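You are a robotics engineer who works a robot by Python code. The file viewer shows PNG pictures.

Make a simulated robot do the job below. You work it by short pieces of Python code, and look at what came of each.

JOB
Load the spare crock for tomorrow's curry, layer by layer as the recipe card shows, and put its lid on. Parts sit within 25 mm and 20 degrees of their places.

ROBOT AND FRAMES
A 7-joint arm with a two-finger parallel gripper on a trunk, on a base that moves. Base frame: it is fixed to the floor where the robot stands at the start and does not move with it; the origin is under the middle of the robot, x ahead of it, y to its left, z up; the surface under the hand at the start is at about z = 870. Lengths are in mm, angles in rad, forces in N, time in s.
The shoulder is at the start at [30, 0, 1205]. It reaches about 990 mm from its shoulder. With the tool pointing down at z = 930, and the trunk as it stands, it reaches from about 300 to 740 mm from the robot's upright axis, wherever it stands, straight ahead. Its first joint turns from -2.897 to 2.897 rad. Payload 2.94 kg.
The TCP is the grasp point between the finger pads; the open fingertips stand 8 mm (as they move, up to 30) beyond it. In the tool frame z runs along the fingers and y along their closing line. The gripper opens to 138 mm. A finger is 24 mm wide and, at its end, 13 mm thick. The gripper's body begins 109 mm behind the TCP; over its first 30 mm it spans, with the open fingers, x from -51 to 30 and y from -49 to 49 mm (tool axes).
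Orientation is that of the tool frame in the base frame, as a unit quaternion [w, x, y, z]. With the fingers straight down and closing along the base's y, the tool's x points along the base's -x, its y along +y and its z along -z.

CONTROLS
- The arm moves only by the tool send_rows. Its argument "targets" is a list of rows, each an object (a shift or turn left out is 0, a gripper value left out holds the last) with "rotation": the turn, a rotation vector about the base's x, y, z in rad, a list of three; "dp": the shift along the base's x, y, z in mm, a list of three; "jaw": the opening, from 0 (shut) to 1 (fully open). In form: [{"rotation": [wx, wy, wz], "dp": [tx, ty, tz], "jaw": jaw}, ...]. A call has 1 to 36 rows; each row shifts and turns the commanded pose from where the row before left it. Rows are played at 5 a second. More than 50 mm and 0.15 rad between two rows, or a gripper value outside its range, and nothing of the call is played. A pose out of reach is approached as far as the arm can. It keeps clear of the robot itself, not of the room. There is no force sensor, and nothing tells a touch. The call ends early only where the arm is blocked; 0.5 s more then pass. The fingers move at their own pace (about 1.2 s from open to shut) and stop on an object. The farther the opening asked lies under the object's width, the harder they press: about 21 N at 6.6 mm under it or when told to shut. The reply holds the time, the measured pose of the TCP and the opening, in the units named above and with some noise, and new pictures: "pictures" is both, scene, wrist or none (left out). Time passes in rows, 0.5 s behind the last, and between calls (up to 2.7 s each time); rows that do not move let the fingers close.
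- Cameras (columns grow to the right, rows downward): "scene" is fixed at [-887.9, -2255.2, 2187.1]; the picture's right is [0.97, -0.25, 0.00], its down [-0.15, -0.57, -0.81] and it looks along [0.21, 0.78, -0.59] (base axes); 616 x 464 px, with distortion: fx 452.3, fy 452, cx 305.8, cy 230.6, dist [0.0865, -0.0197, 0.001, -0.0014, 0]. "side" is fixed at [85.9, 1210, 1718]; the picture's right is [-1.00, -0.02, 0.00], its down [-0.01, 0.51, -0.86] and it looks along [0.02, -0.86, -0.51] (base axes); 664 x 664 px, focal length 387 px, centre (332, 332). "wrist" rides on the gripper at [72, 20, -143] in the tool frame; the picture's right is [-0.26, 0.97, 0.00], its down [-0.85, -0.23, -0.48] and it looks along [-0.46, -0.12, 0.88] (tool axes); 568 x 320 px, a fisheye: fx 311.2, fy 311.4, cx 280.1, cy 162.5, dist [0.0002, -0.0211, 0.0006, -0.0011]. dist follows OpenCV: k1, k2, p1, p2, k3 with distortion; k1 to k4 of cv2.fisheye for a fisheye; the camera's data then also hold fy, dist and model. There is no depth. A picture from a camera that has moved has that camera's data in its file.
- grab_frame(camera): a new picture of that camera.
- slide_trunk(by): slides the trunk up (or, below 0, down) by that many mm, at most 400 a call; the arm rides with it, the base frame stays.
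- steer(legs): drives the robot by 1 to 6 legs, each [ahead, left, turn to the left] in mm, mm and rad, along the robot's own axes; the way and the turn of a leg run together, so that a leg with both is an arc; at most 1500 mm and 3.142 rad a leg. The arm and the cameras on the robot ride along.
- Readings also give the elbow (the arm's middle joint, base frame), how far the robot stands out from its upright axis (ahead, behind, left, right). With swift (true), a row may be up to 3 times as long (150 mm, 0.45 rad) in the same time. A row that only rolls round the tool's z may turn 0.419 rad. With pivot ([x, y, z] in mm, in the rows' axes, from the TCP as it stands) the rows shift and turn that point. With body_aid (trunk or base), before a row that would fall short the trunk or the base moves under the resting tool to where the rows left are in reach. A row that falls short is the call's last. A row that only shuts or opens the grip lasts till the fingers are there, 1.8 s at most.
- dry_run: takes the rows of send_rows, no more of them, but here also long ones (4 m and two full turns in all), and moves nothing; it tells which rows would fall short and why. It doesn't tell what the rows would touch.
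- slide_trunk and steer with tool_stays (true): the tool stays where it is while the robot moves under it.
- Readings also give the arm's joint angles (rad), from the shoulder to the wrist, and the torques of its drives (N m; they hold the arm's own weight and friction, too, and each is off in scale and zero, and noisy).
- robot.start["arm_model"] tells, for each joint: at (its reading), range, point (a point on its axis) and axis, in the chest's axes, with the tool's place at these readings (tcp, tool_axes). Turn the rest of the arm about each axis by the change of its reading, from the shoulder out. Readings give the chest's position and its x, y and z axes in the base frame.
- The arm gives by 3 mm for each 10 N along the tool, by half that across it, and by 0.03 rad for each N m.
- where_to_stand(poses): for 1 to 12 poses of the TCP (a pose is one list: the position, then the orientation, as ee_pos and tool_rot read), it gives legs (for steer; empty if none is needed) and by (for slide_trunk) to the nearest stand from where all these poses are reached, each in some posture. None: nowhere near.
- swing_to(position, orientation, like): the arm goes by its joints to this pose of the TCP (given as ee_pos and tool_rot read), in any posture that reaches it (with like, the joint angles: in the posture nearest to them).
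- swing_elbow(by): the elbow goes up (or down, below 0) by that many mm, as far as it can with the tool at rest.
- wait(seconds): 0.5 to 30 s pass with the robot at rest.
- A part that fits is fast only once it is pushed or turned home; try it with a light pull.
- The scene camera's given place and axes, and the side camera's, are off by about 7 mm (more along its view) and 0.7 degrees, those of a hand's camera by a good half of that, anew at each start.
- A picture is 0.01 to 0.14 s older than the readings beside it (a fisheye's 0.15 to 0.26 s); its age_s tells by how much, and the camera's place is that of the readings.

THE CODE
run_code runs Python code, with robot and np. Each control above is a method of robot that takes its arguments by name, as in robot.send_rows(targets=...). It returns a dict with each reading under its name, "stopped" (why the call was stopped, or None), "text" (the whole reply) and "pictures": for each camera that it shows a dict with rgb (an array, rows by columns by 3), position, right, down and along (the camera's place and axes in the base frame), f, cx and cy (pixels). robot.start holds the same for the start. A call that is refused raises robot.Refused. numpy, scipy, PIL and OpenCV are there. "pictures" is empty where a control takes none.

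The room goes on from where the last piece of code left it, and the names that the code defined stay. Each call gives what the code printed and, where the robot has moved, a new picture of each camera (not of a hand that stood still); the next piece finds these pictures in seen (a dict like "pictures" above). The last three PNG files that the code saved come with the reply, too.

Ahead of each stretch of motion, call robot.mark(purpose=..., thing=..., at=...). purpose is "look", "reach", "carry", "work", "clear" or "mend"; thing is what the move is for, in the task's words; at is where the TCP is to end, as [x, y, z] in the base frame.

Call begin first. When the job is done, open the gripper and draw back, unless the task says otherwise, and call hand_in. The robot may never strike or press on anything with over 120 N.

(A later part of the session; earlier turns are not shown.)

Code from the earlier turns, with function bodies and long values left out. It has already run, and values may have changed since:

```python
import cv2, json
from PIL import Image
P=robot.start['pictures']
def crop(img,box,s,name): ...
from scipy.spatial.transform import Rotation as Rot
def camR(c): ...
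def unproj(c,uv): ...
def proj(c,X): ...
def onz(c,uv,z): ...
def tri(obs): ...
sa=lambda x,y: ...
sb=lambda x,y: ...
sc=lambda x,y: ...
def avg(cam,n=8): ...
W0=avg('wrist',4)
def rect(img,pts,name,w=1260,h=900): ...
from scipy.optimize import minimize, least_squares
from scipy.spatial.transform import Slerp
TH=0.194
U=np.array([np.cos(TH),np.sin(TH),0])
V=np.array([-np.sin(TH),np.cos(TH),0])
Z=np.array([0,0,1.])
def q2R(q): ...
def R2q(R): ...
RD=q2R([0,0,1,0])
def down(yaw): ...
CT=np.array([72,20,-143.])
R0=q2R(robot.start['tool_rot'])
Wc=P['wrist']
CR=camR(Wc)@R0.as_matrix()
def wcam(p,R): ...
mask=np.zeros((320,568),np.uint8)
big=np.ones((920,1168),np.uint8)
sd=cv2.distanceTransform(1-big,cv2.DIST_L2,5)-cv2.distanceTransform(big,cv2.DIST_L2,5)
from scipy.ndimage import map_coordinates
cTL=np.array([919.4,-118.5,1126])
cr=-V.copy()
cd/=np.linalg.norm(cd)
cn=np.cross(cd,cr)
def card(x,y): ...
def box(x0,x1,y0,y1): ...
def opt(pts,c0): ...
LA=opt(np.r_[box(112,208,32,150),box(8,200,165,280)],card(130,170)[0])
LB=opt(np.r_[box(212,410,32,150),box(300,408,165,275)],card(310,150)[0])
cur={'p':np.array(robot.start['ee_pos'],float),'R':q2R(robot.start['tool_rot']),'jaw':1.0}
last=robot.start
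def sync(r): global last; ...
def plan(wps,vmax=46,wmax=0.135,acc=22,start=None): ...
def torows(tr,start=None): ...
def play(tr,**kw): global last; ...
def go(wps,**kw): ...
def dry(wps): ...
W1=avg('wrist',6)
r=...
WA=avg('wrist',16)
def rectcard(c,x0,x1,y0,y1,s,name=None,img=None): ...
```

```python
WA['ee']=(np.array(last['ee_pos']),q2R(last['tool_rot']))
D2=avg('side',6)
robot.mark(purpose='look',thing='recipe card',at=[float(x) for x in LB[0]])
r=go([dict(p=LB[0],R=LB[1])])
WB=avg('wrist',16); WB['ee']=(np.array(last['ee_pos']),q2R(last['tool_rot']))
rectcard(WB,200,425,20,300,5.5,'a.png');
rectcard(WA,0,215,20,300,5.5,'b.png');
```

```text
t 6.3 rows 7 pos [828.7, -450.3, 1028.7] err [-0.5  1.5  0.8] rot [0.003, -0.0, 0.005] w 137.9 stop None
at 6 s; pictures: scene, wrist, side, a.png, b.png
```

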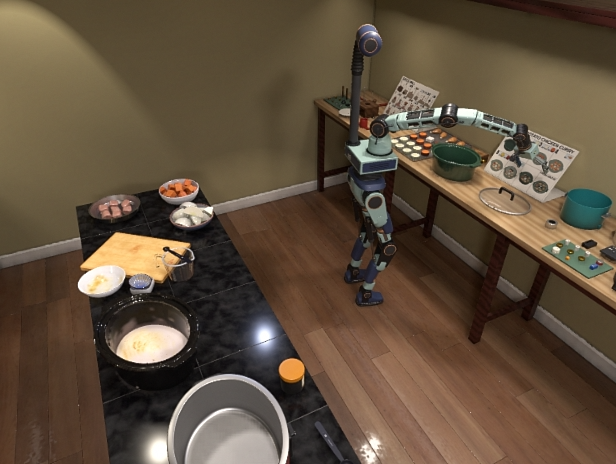

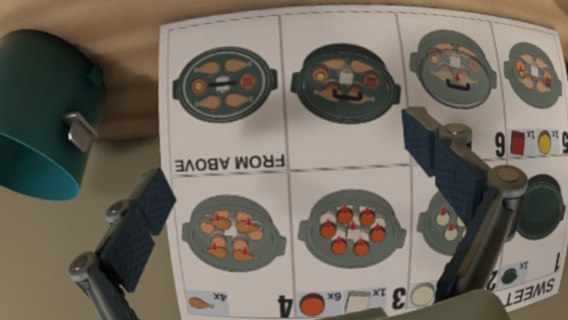

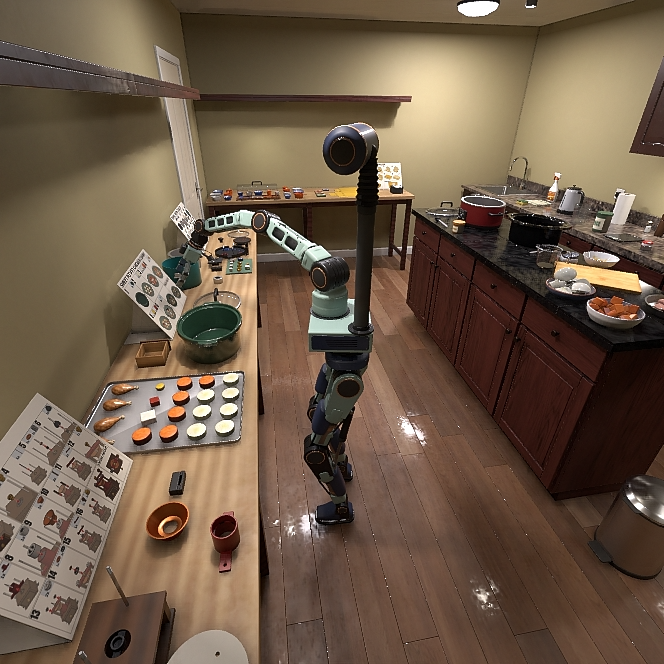

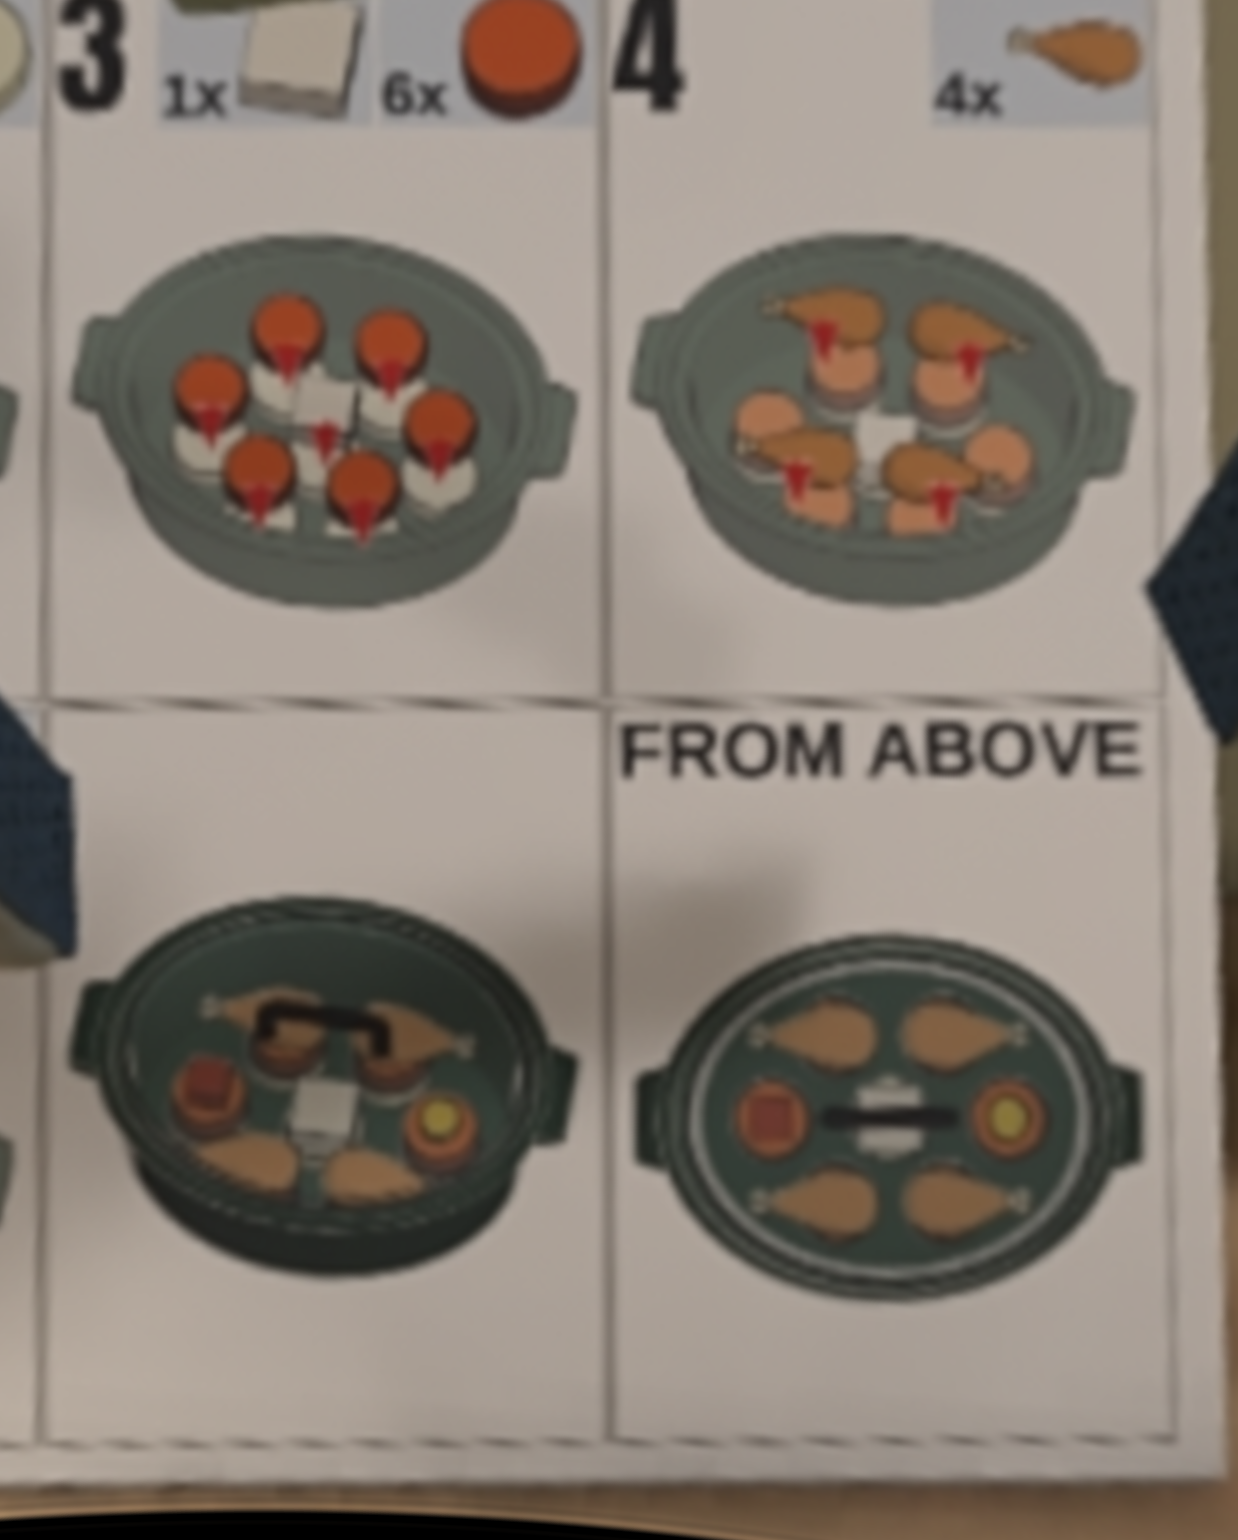

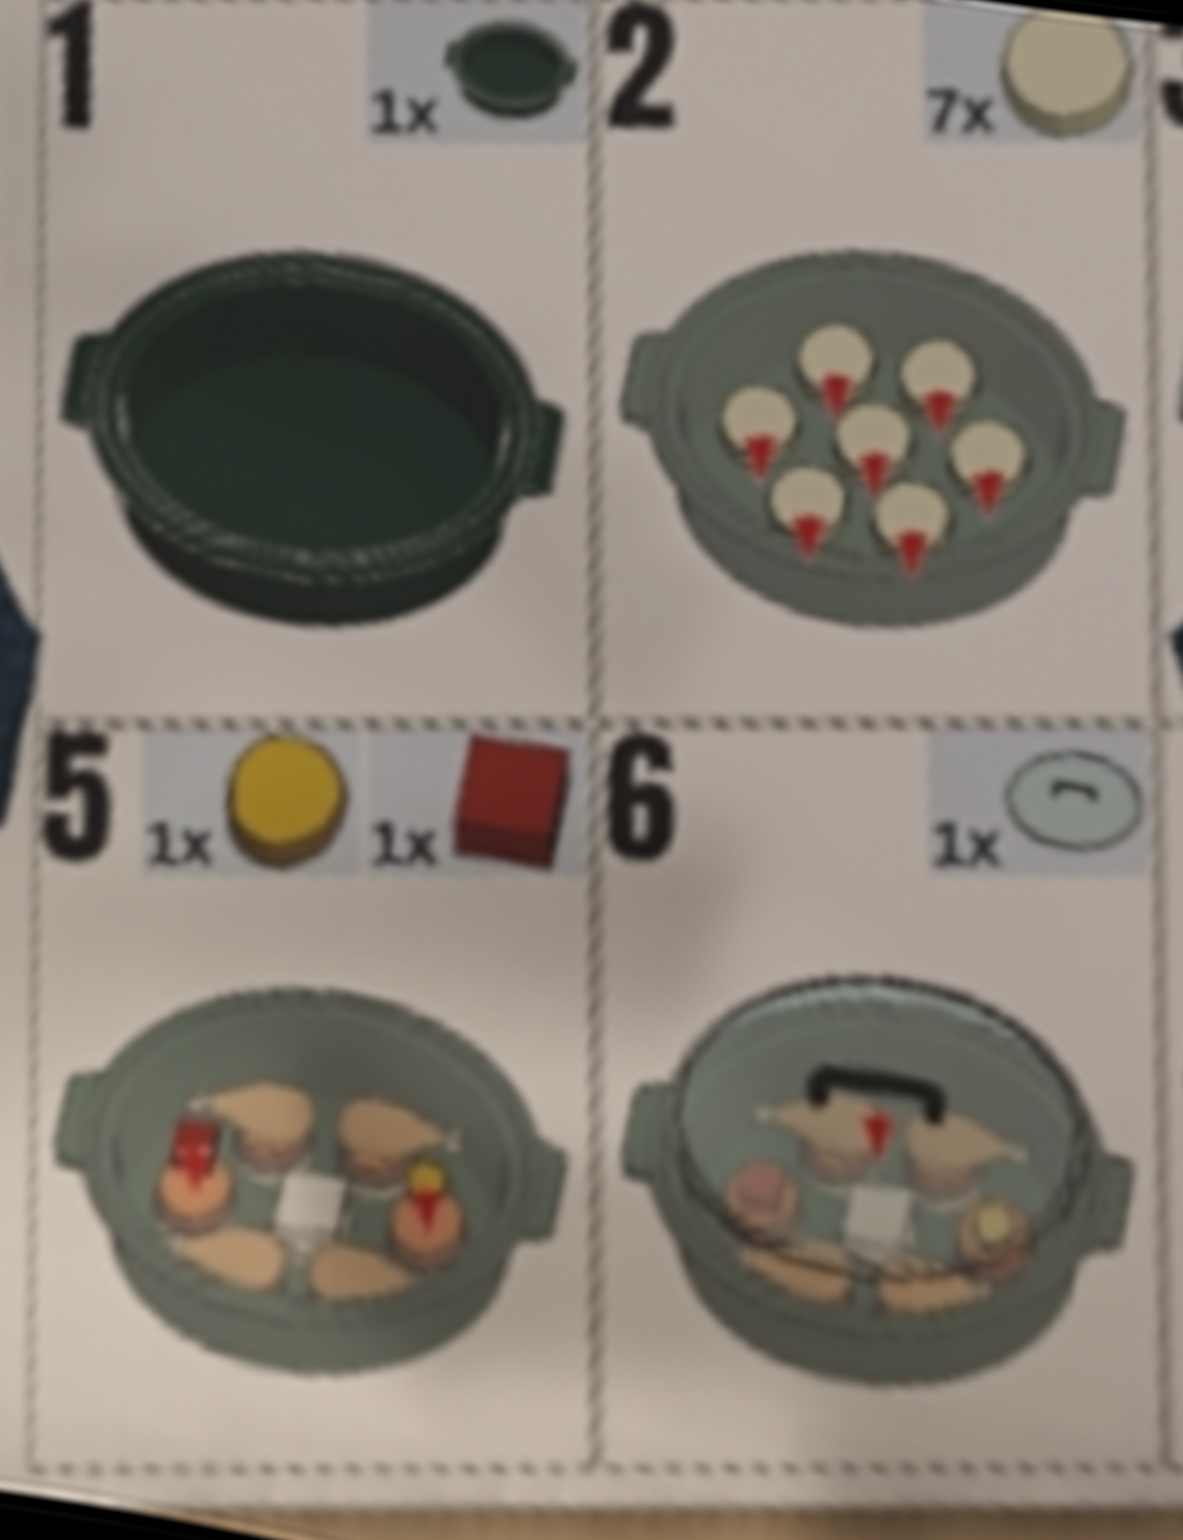

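```python
def sharpen(img,sig=1.0,n=15):
    f=img.astype(np.float32)+1; e=f.copy()
    for _ in range(n): e*=cv2.GaussianBlur(f/cv2.GaussianBlur(e,(0,0),sig),(0,0),sig)
    return np.clip(e-1,0,255).astype(np.uint8)
o=rectcard(WB,305,420,140,290,9,img=sharpen(WB['rgb'],0.9,10))
Image.fromarray(np.clip(o*1.35,0,255).astype(np.uint8)).save('a.png')
o=rectcard(WB,205,320,170,265,11,img=sharpen(WB['rgb'],0.9,10))
Image.fromarray(np.clip(o*1.35,0,255).astype(np.uint8)).save('b.png')
D3=avg('side',8); S3=avg('scene',8)
crop(sharpen(W1['rgb'],0.9,8),(20,60,320,280),4.5,'c.png')
```

```text
at 6 s; pictures: a.png, b.png, c.png
```

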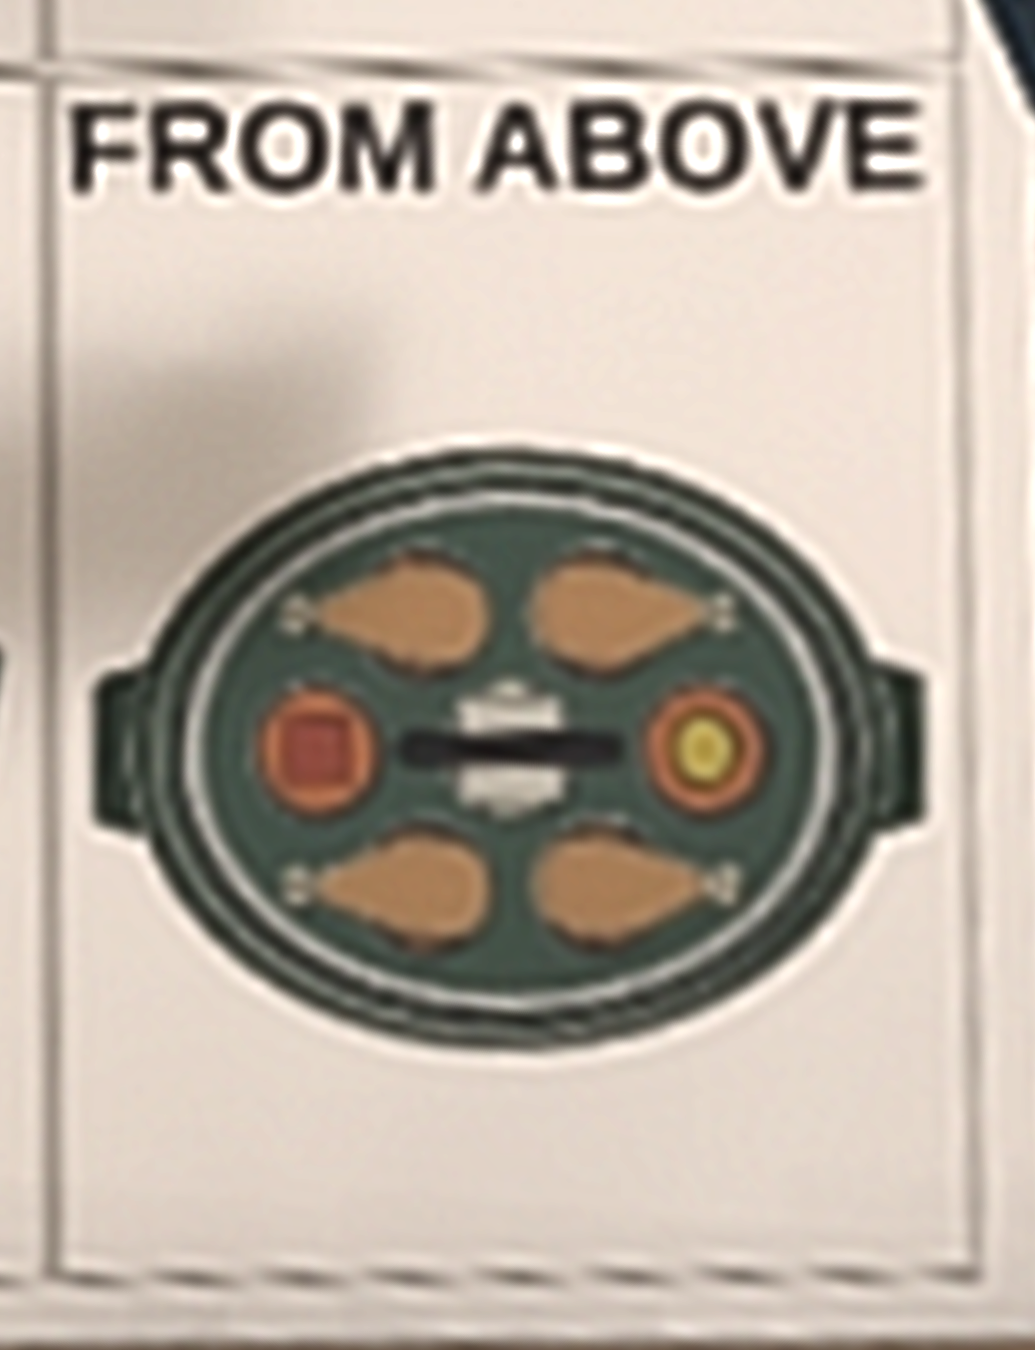

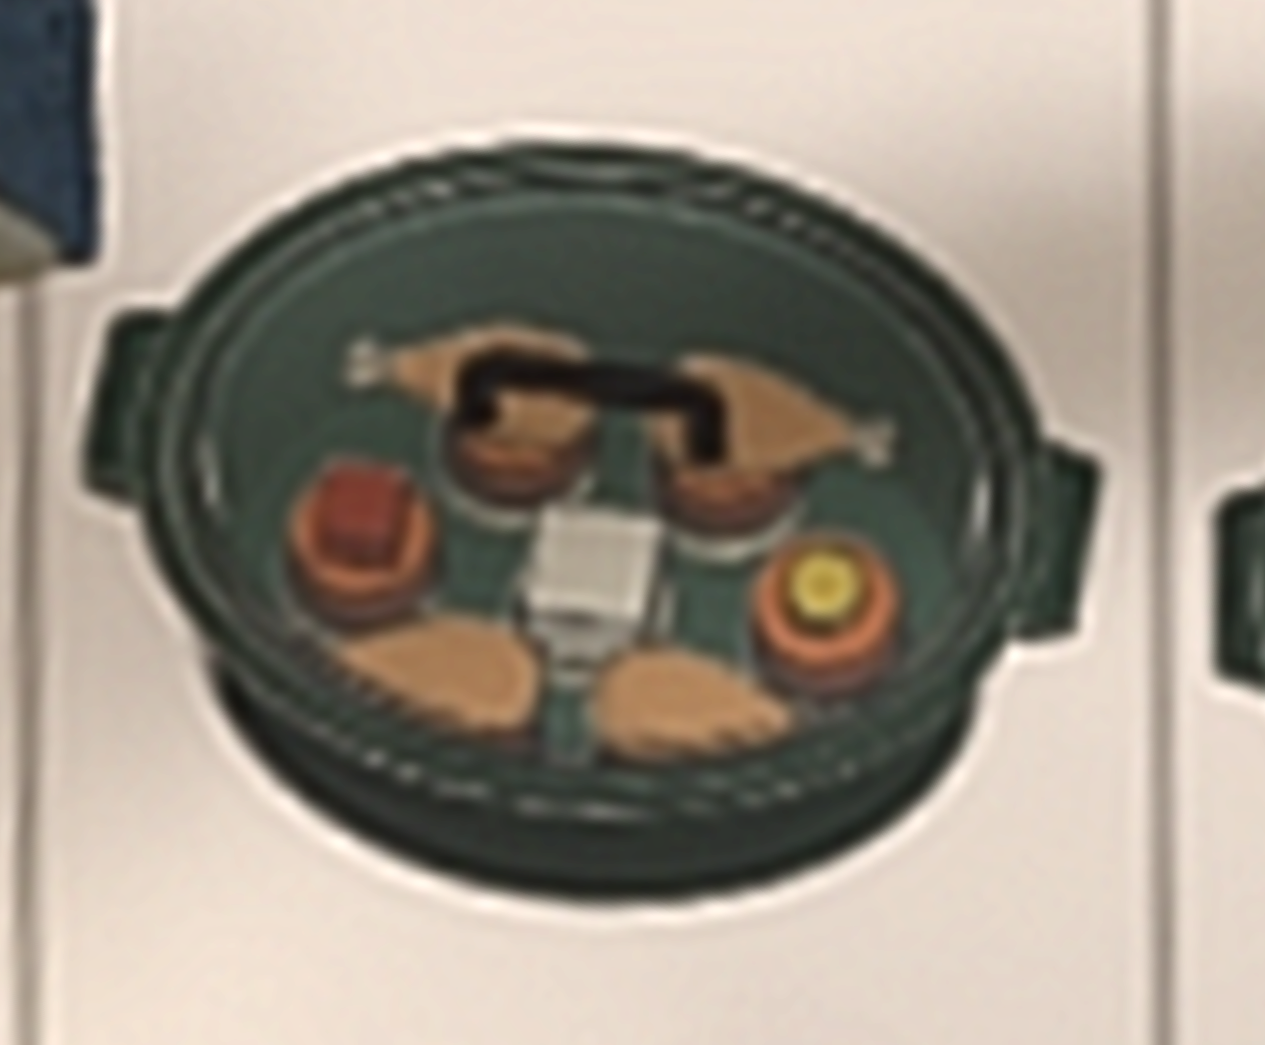

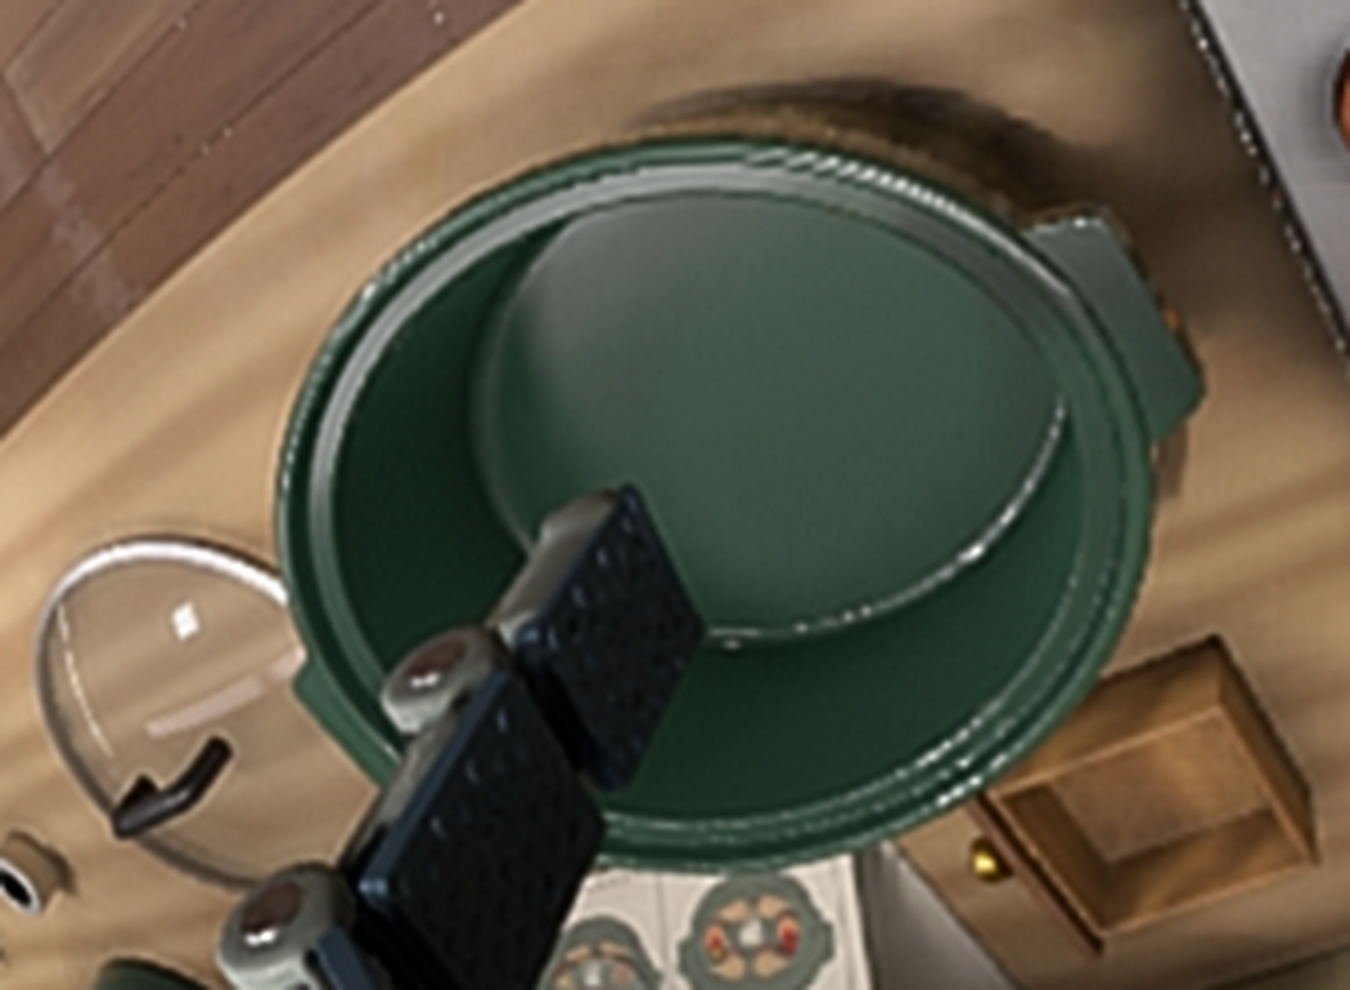

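```python
def avg(cam,n=8):
    fr=[robot.grab_frame(camera=cam)['pictures'][cam] for _ in range(n)]
    c=dict(fr[-1]); c['rgb']=np.mean([f['rgb'].astype(float) for f in fr],0).round().astype(np.uint8)
    c['psd']=np.std([f['position'] for f in fr],0)
    for k in('position','right','down','along'): c[k]=np.mean([f[k] for f in fr],0)
    if cam=='wrist': c['ee']=(np.array(last['ee_pos']),q2R(last['tool_rot'])); c['cmd']=(cur['p'].copy(),cur['R']); c['w']=last['grip_width']
    return c
robot.mark(purpose='reach',thing='onion slice',at=[466,127,895])
r=go([dict(p=[550,-85,1160],R=down(TH))])
W2=avg('wrist',8); print(W2['psd'],r['text'])
D4=avg('side',6);S4=avg('scene',6)
crop(sharpen(W2['rgb'],0.9,8),(0,0,568,320),2.5,'a.png')
crop(S4['rgb'],(420,70,500,160),12,'b.png')
```

```text
t 9.3 rows 13 pos [550.2, -85.2, 1162.8] err [ 0.2 -0.2  2.8] rot [-0.002, -0.002, 0.0] w 137.9 stop None
[0. 0. 0.] clock: 9.3
ee_pos: [550.2, -85.2, 1162.8]
tool_rot: [0.001, -0.097, 0.995, -0.001]
grip_width: 137.9
joint angles: [0.394, 0.201, 0.415, 1.827, -0.091, 1.129, -0.141]
joint torques: [1.05, -11.34, 0.87, -6.9, 0.09, 0.09, -0.08]
elbow: [216.8, -101.7, 1552.1]
joints allow a turn about the tool's z of: [3.142, -3.84]
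trunk travel left (down, up): [-425.0, 29.0]
robot x, y, heading: [90.2, -71.5, 0.001]
stands out: [514.0, 283.0, 283.0, 283.0]
chest position: [88.2, -72.6, 1204.5]
chest axes: [[1.0, -0.0001, -0.0001], [0.0001, 1.0, 0.0], [0.0001, 0.0, 1.0]]
at 9 s; pictures: scene, wrist, side, a.png, b.png
```

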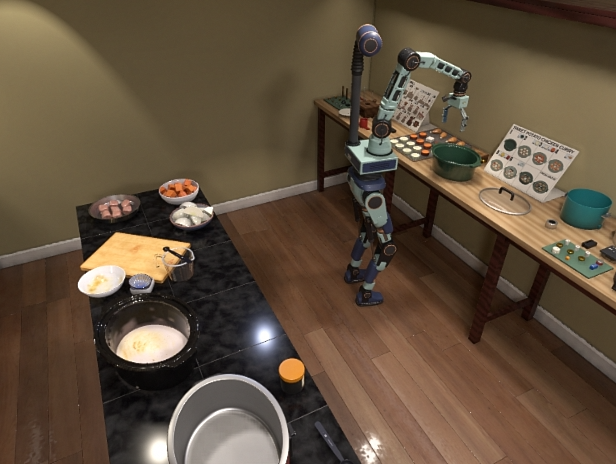

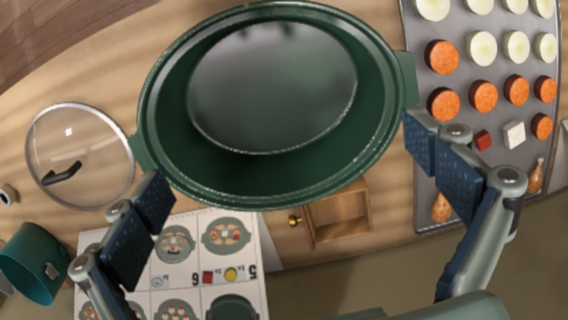

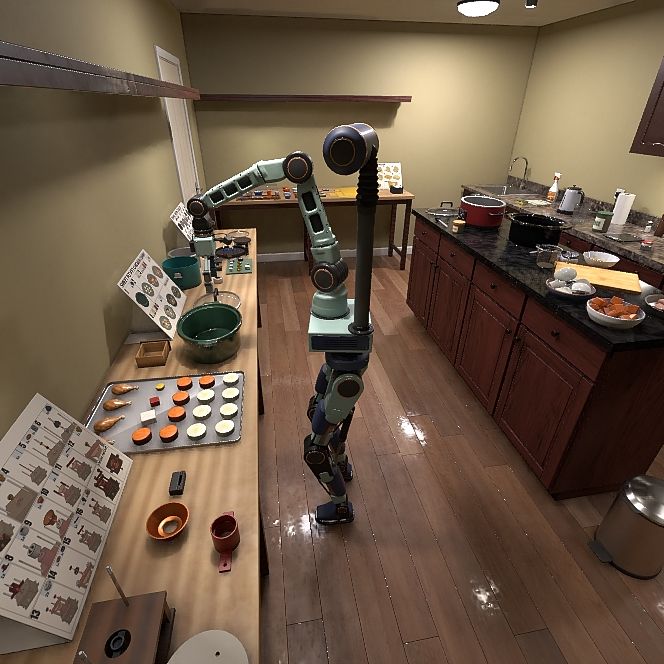

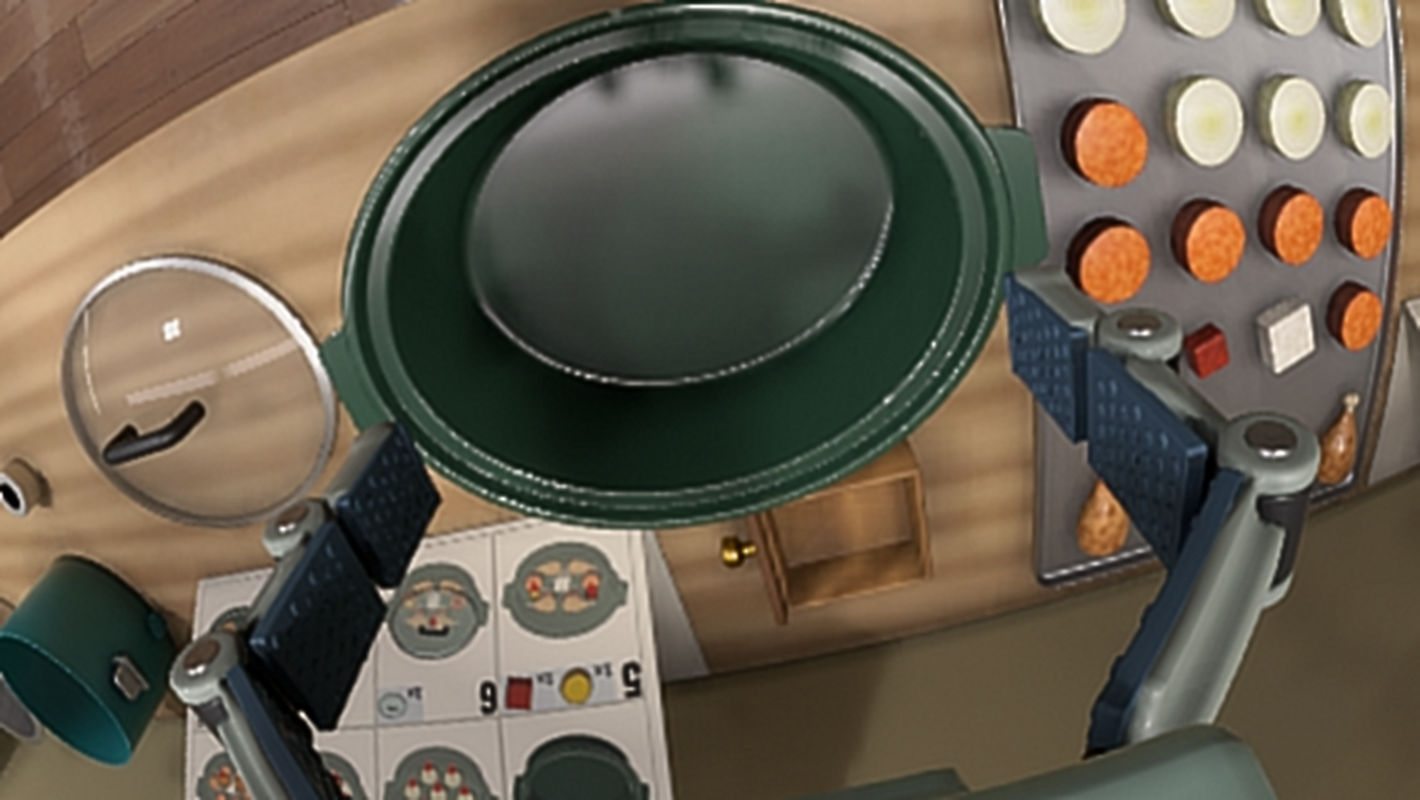

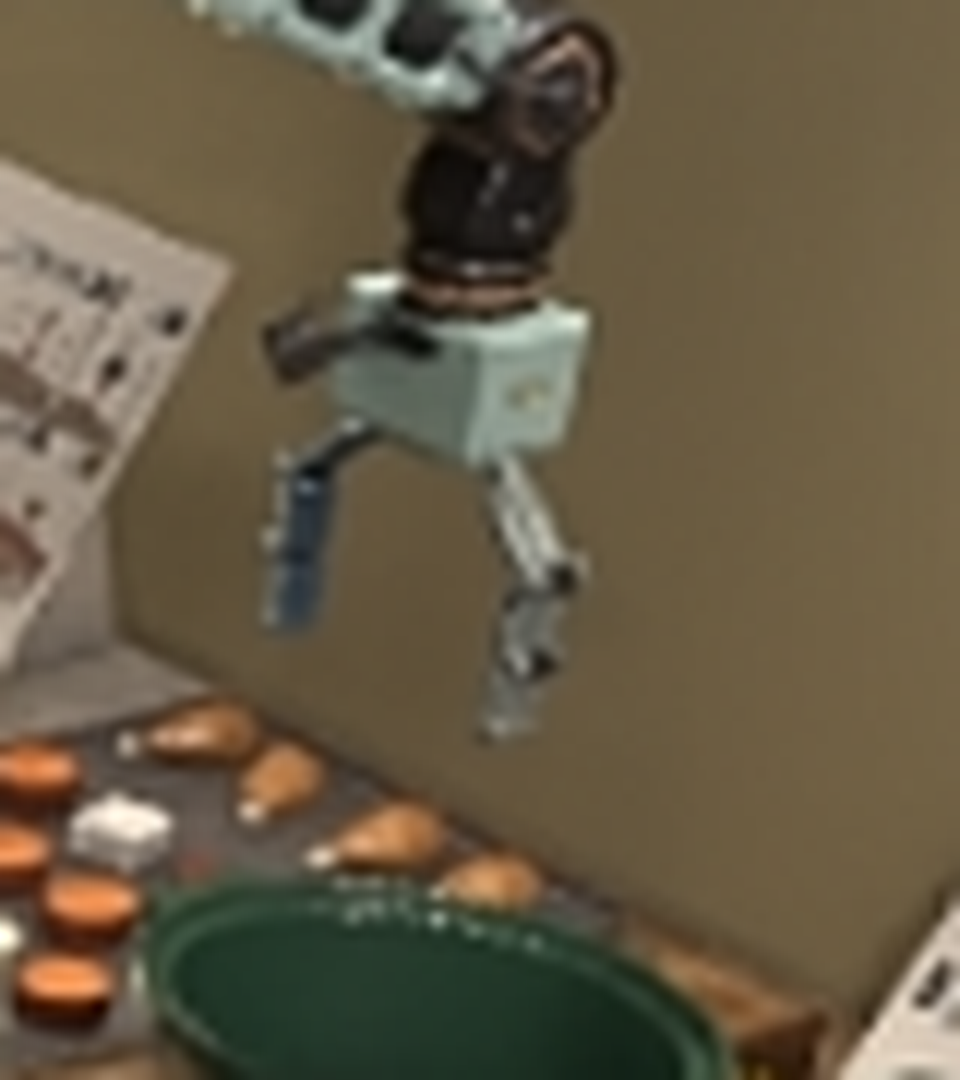

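```python
for n,c in (('W1',W1),('WA',WA),('WB',WB),('W2',W2)):
    p,R=c['ee']; print(n,R.inv().apply(c['position']-p),np.round(Rot.from_matrix(camR(c).T@CR@R.as_matrix().T).as_rotvec(),4).tolist())
print(R0.inv().apply(W0['position']-np.array(robot.start['ee_pos'])))
def uvz(u,v,z=0): return np.multiply.outer(u,U)+np.multiply.outer(v,V)+np.multiply.outer(z,Z)
def touv(p): p=np.array(p); return np.stack([p@U,p@V,p[...,2]],-1)
def ortho(c,u0,u1,v0,v1,z,s,name=None,img=None,grid=0):
    # picture: up=+u (away from the robot), left=+v
    vs,us=np.meshgrid(v1-(np.arange(int((v1-v0)*s))+.5)/s,u1-(np.arange(int((u1-u0)*s))+.5)/s)
    X=uvz(us.ravel(),vs.ravel(),np.full(us.size,float(z)))
    uv=proj(c,X).reshape(us.shape+(2,)).astype(np.float32)
    o=cv2.remap(c['rgb'] if img is None else img,uv[...,0],uv[...,1],cv2.INTER_CUBIC)
    if grid:
        for u in np.arange(np.ceil(u0/grid)*grid,u1,grid):
            y=int((u1-u)*s); o[y:y+1,::4]=(0,255,255); cv2.putText(o,str(int(u)),(2,y-2),0,0.45,(0,255,255),1)
        for v in np.arange(np.ceil(v0/grid)*grid,v1,grid):
            x=int((v1-v)*s); o[::4,x:x+1]=(0,255,255); cv2.putText(o,str(int(v)),(x+2,12),0,0.45,(0,255,255),1)
    if name: Image.fromarray(o).save(name)
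    return o
Image.fromarray(np.hstack([ortho(c,420,920,-40,350,882,2,grid=50) for c in (W0,W1)])).save('a.png')
Image.fromarray(np.hstack([ortho(c,420,920,-40,350,882,2,grid=50) for c in (W2,D3)])).save('b.png')
crop(sharpen(W2['rgb'],0.9,8),(60,90,540,320),3,'c.png')
```

```text
W1 [  72.9   19.4 -144. ] [0.0006, 0.0004, -0.0025]
WA [  73.5   19.8 -143.1] [-0.0036, -0.0002, -0.0016]
WB [  72.2   18.6 -143.6] [-0.0006, -0.0014, -0.0012]
W2 [  73.7   20.7 -142.2] [-0.0021, -0.0014, 0.0001]
[  73.8   18.8 -143.9]
at 9 s; pictures: a.png, b.png, c.png
```

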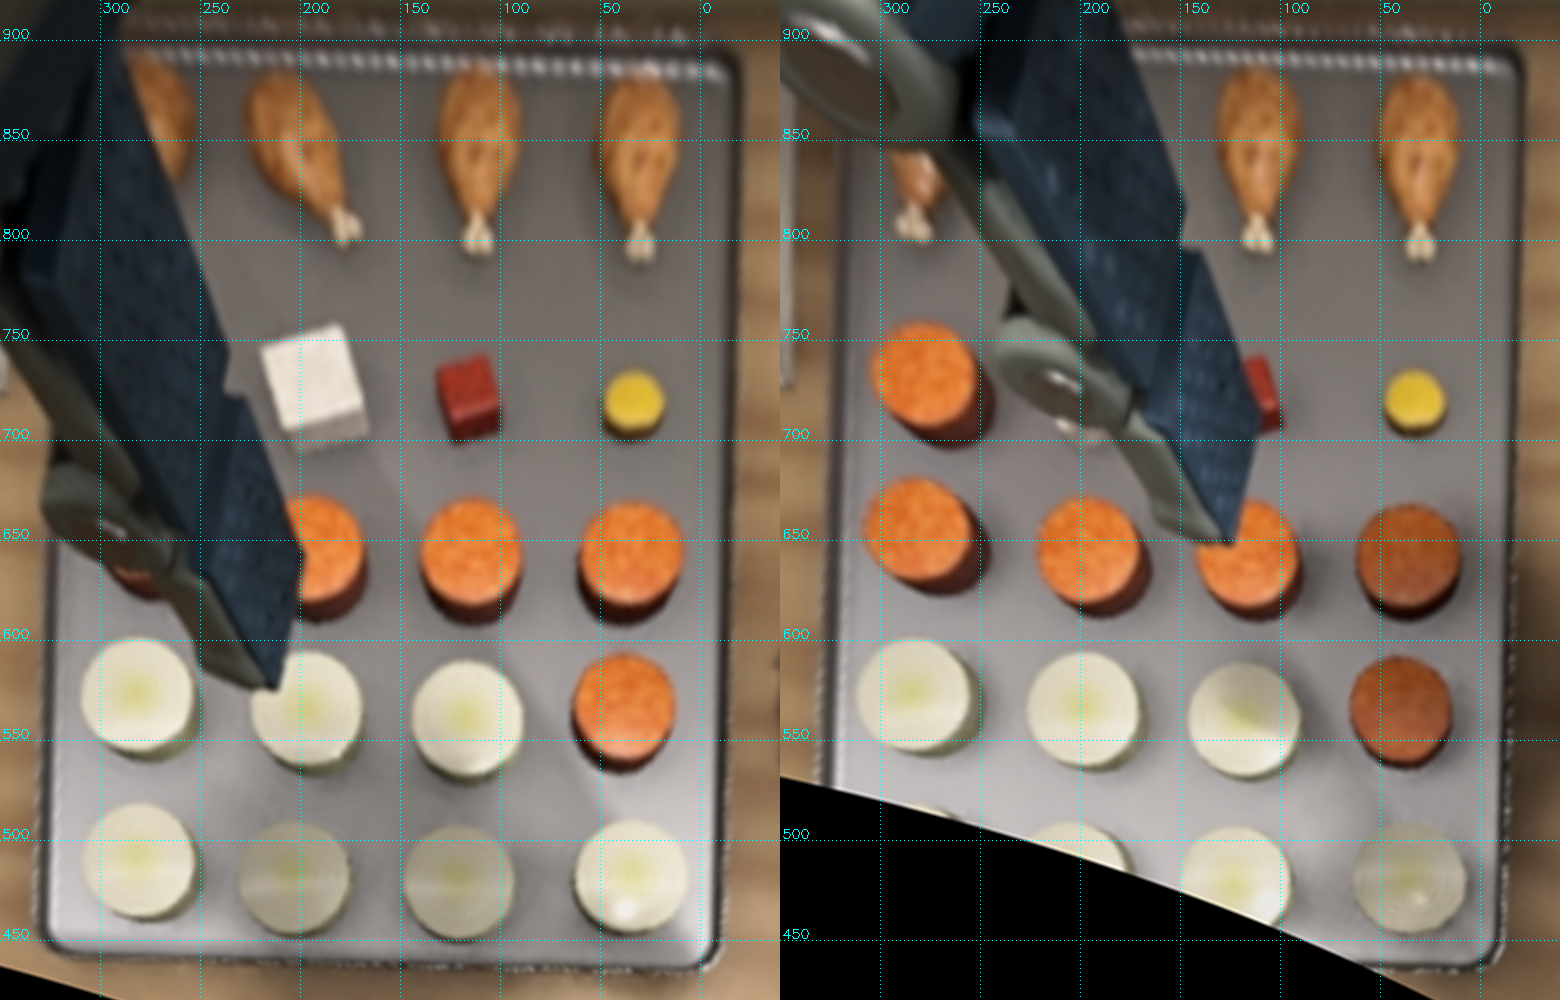

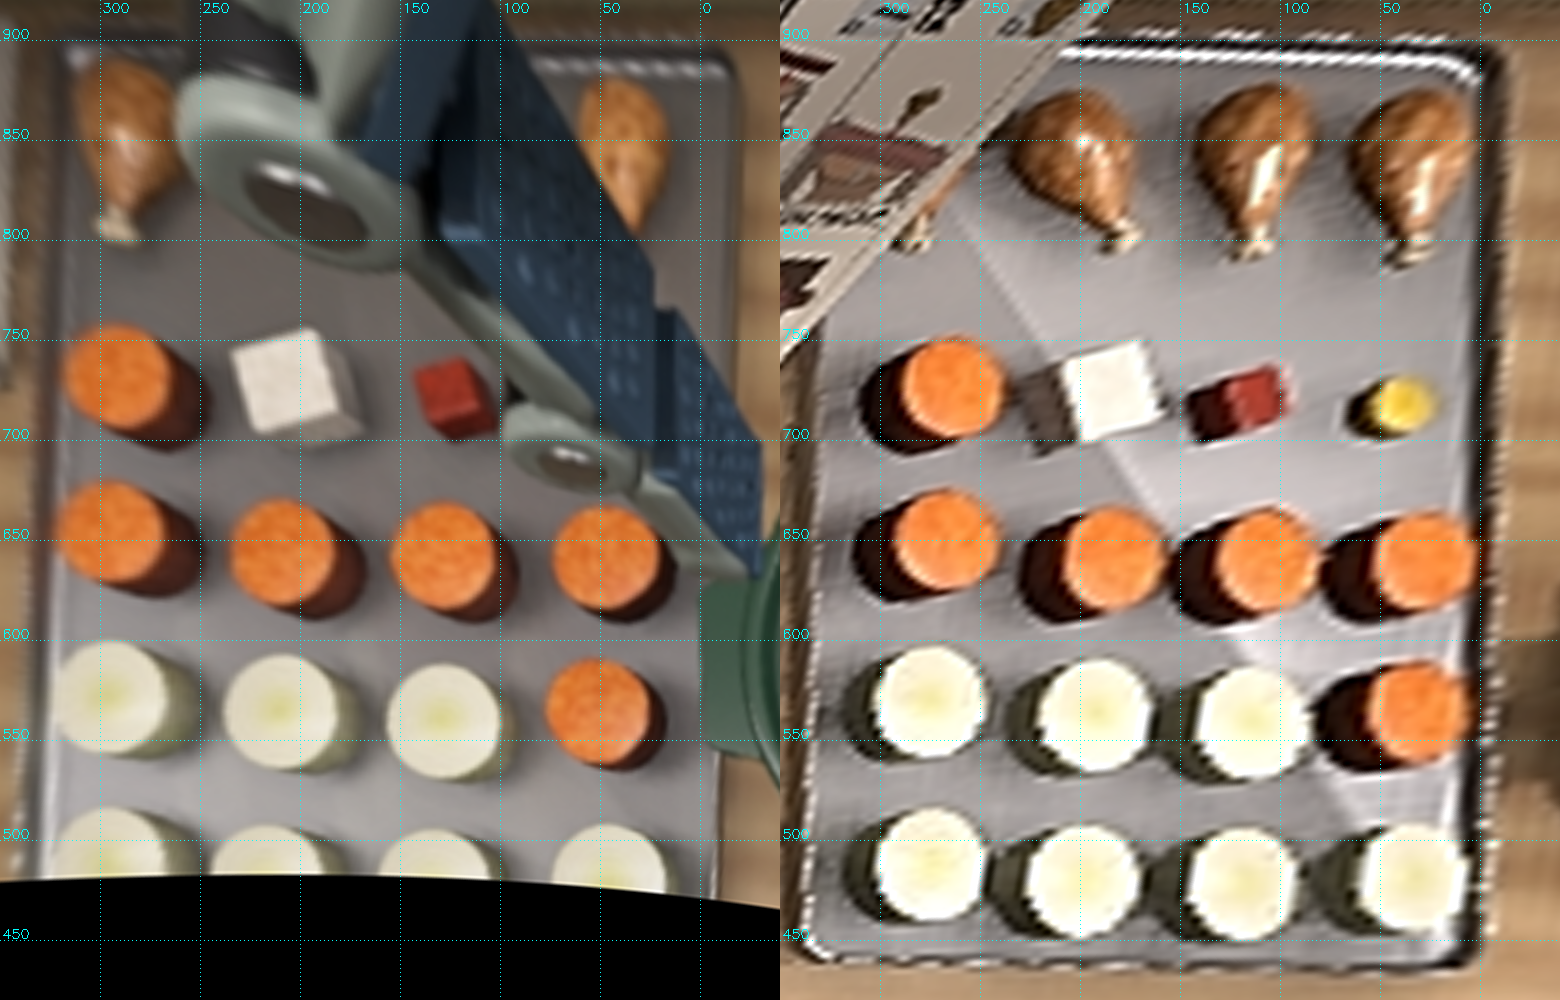

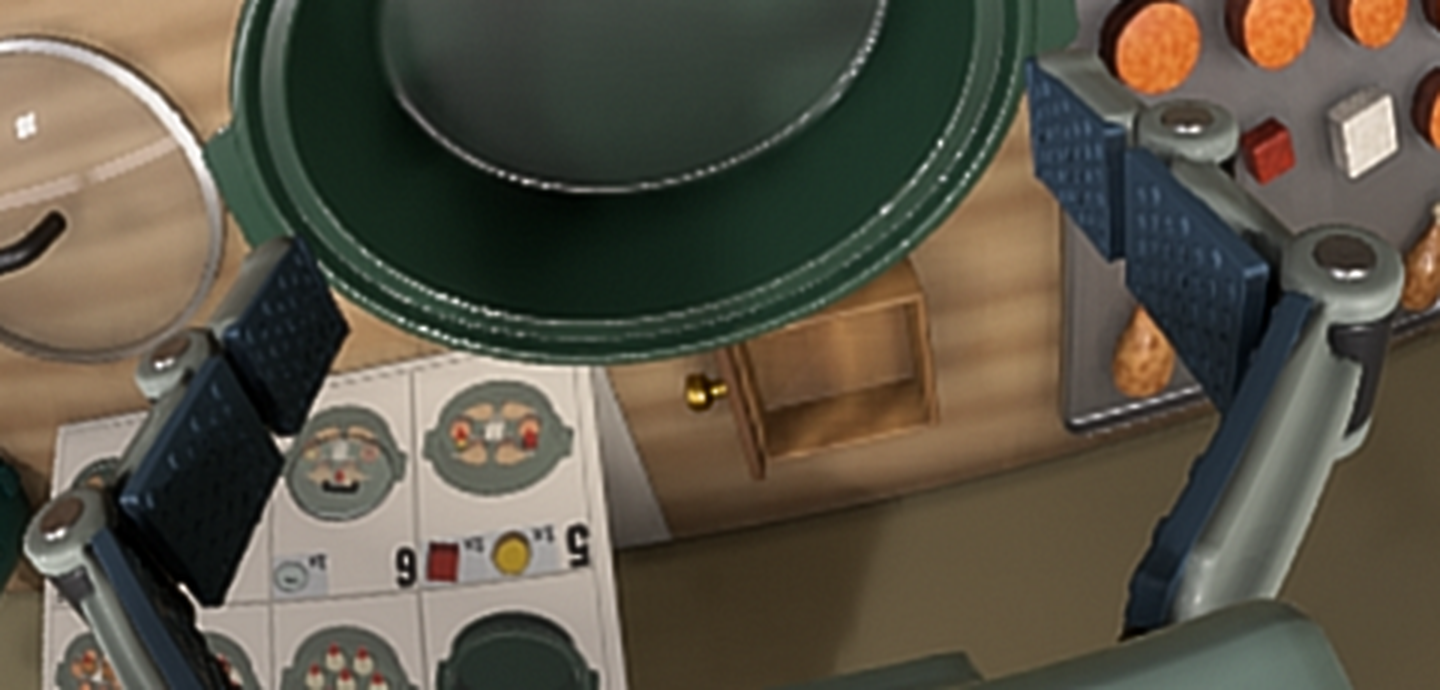

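```python
def samp(c,X,img=None):
    img=c['rgb'] if img is None else img
    uv=proj(c,X.reshape(-1,3))
    o=np.stack([map_coordinates(img[...,k].astype(float),[uv[:,1],uv[:,0]],order=1,cval=np.nan) for k in range(3)],-1)
    return o.reshape(X.shape[:-1]+(3,))
def fitdisc(c,u,v,z,r,w=(1,0,0),rng=6,fixr=False):
    w=np.array(w,float)
    for it in range(3):
        an=np.linspace(0,2*np.pi,72,endpoint=False); rr=np.arange(r-rng,r+rng+.01,0.25)
        X=uvz(u+np.outer(np.cos(an),rr),v+np.outer(np.sin(an),rr),np.full((72,len(rr)),float(z)))
        I=samp(c,X)@w
        from scipy.ndimage import gaussian_filter1d
        g=-gaussian_filter1d(I,3,axis=1,order=1,mode='nearest'); ok=~np.isnan(g).any(1); g=np.nan_to_num(g)
        k=g.argmax(1); st=g.max(1); ok&=(k>1)&(k<len(rr)-2)&(st>0.25*np.median(st[ok]))
        pu=(u+np.cos(an)*rr[k])[ok]; pv=(v+np.sin(an)*rr[k])[ok]
        f=least_squares(lambda x:np.hypot(pu-x[0],pv-x[1])-(r if fixr else x[2]),[u,v,r],loss='cauchy',f_scale=0.4)
        u,v=f.x[:2]; 
        if not fixr: r=f.x[2]
        rng=max(rng*0.6,3)
    return u,v,r,(np.abs(f.fun)<0.8).sum()
# guesses at z=882 per view
G={'W0':{'o1':(482,35),'o2':(479,120),'o3':(481,203),'o4':(490,281),'o5':(561,117),'o6':(566,197),'o7':(573,282),'s1':(567,38),'s2':(644,34),'s3':(645,114),'g':(720,33)},
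'W1':{'o1':(481,35),'o5':(560,118),'o6':(565,199),'o7':(573,283),'s1':(567,39),'s2':(643,35),'s4':(646,196),'s5':(655,283),'s6':(733,278),'g':(720,33)},
'W2':{'o5':(559,129),'o6':(564,209),'o7':(572,295),'s1':(565,51),'s2':(641,48),'s3':(642,129),'s4':(644,209),'s5':(653,296),'s6':(732,292)},
'D3':{'o1':(482,32),'o2':(479,118),'o3':(480,199),'o4':(488,274),'o5':(559,114),'o6':(563,193),'o7':(569,276),'s1':(564,31),'s2':(640,28),'s3':(640,106),'s4':(641,184),'s5':(650,266),'s6':(726,263),'g':(718,38)}}
CAM={'W0':W0,'W1':W1,'W2':W2,'D3':D3,'WA':WA,'WB':WB}
OBS=[]
for cn_,g in G.items():
    for k,(u,v) in g.items():
        r0={'o':28,'s':25.5,'g':14.5}[k[0]]
        f=fitdisc(CAM[cn_],u,v,882,r0,rng=4)
        print(cn_,k,np.array(f)); 
        OBS.append((cn_,k,proj(CAM[cn_],uvz(f[0],f[1],882))[0],f[3]))
```

```text
W0 o1 [481.9  34.1  27.6  72. ]
W0 o2 [479.1 120.4  27.6  71. ]
W0 o3 [481.5 203.   27.4  66. ]
W0 o4 [490.  280.5  27.7  72. ]
W0 o5 [560.7 116.2  27.8  70. ]
W0 o6 [565.8 196.6  27.7  59. ]
W0 o7 [572.7 281.6  27.9  72. ]
W0 s1 [566.3  38.   24.3  55. ]
W0 s2 [643.2  34.2  24.9  58. ]
W0 s3 [643.3 113.8  25.1  50. ]
W0 g [719.3  32.9  14.2  65. ]
W1 o1 [481.1  35.1  27.6  45. ]
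W1 o5 [560.3 118.   27.7  70. ]
W1 o6 [565.5 198.2  27.8  72. ]
W1 o7 [572.6 283.5  27.9  71. ]
W1 s1 [564.   39.5  23.9  55. ]
W1 s2 [641.   35.7  24.2  66. ]
W1 s4 [644.8 196.2  25.2  60. ]
W1 s5 [655.  280.5  24.9  54. ]
W1 s6 [732.4 278.2  25.4  56. ]
W1 g [720.   32.6  14.1  65. ]
W2 o5 [559.1 128.2  28.1  71. ]
W2 o6 [564.1 209.4  28.1  70. ]
W2 o7 [571.1 295.4  28.2  51. ]
W2 s1 [564.5  50.9  25.4  58. ]
W2 s2 [641.2  47.4  25.5  60. ]
W2 s3 [641.9 128.1  25.6  70. ]
W2 s4 [643.8 208.8  25.5  67. ]
W2 s5 [653.7 294.1  24.9  46. ]
W2 s6 [731.1 291.4  25.8  52. ]
D3 o1 [480.8  32.7  27.1  35. ]
D3 o2 [477.8 118.4  27.5  52. ]
D3 o3 [479.2 198.5  27.7  51. ]
D3 o4 [486.9 274.6  27.6  54. ]
D3 o5 [558.2 113.5  27.8  44. ]
D3 o6 [561.9 192.2  27.6  50. ]
D3 o7 [568.7 274.9  27.4  51. ]
D3 s1 [564.1  32.4  23.3  34. ]
D3 s2 [636.9  27.6  25.6  31. ]
D3 s3 [638.7 107.1  24.1  41. ]
D3 s4 [639.9 184.6  24.2  40. ]
D3 s5 [649.3 268.2  23.9  47. ]
D3 s6 [725.5 264.   23.9  38. ]
D3 g [717.2  39.1  13.3  42. ]
at 9 s; pictures: none, as the robot has not moved
```

```python
sh=sharpen(WA['rgb'],0.9,10); sh=np.clip(255*(sh/255.)**0.6,0,255).astype(np.uint8)
crop(sh,(60,155,200,305),8,'a.png')
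sh=sharpen(WB['rgb'],0.9,10); sh=np.clip(255*(sh/255.)**0.6,0,255).astype(np.uint8)
crop(sh,(390,95,540,245),8,'b.png')
Image.fromarray(np.hstack([rectcard(c,-10,430,10,310,1.8) for c in (W2,WA)])).save('c.png')
```

```text
at 9 s; pictures: a.png, b.png, c.png
```

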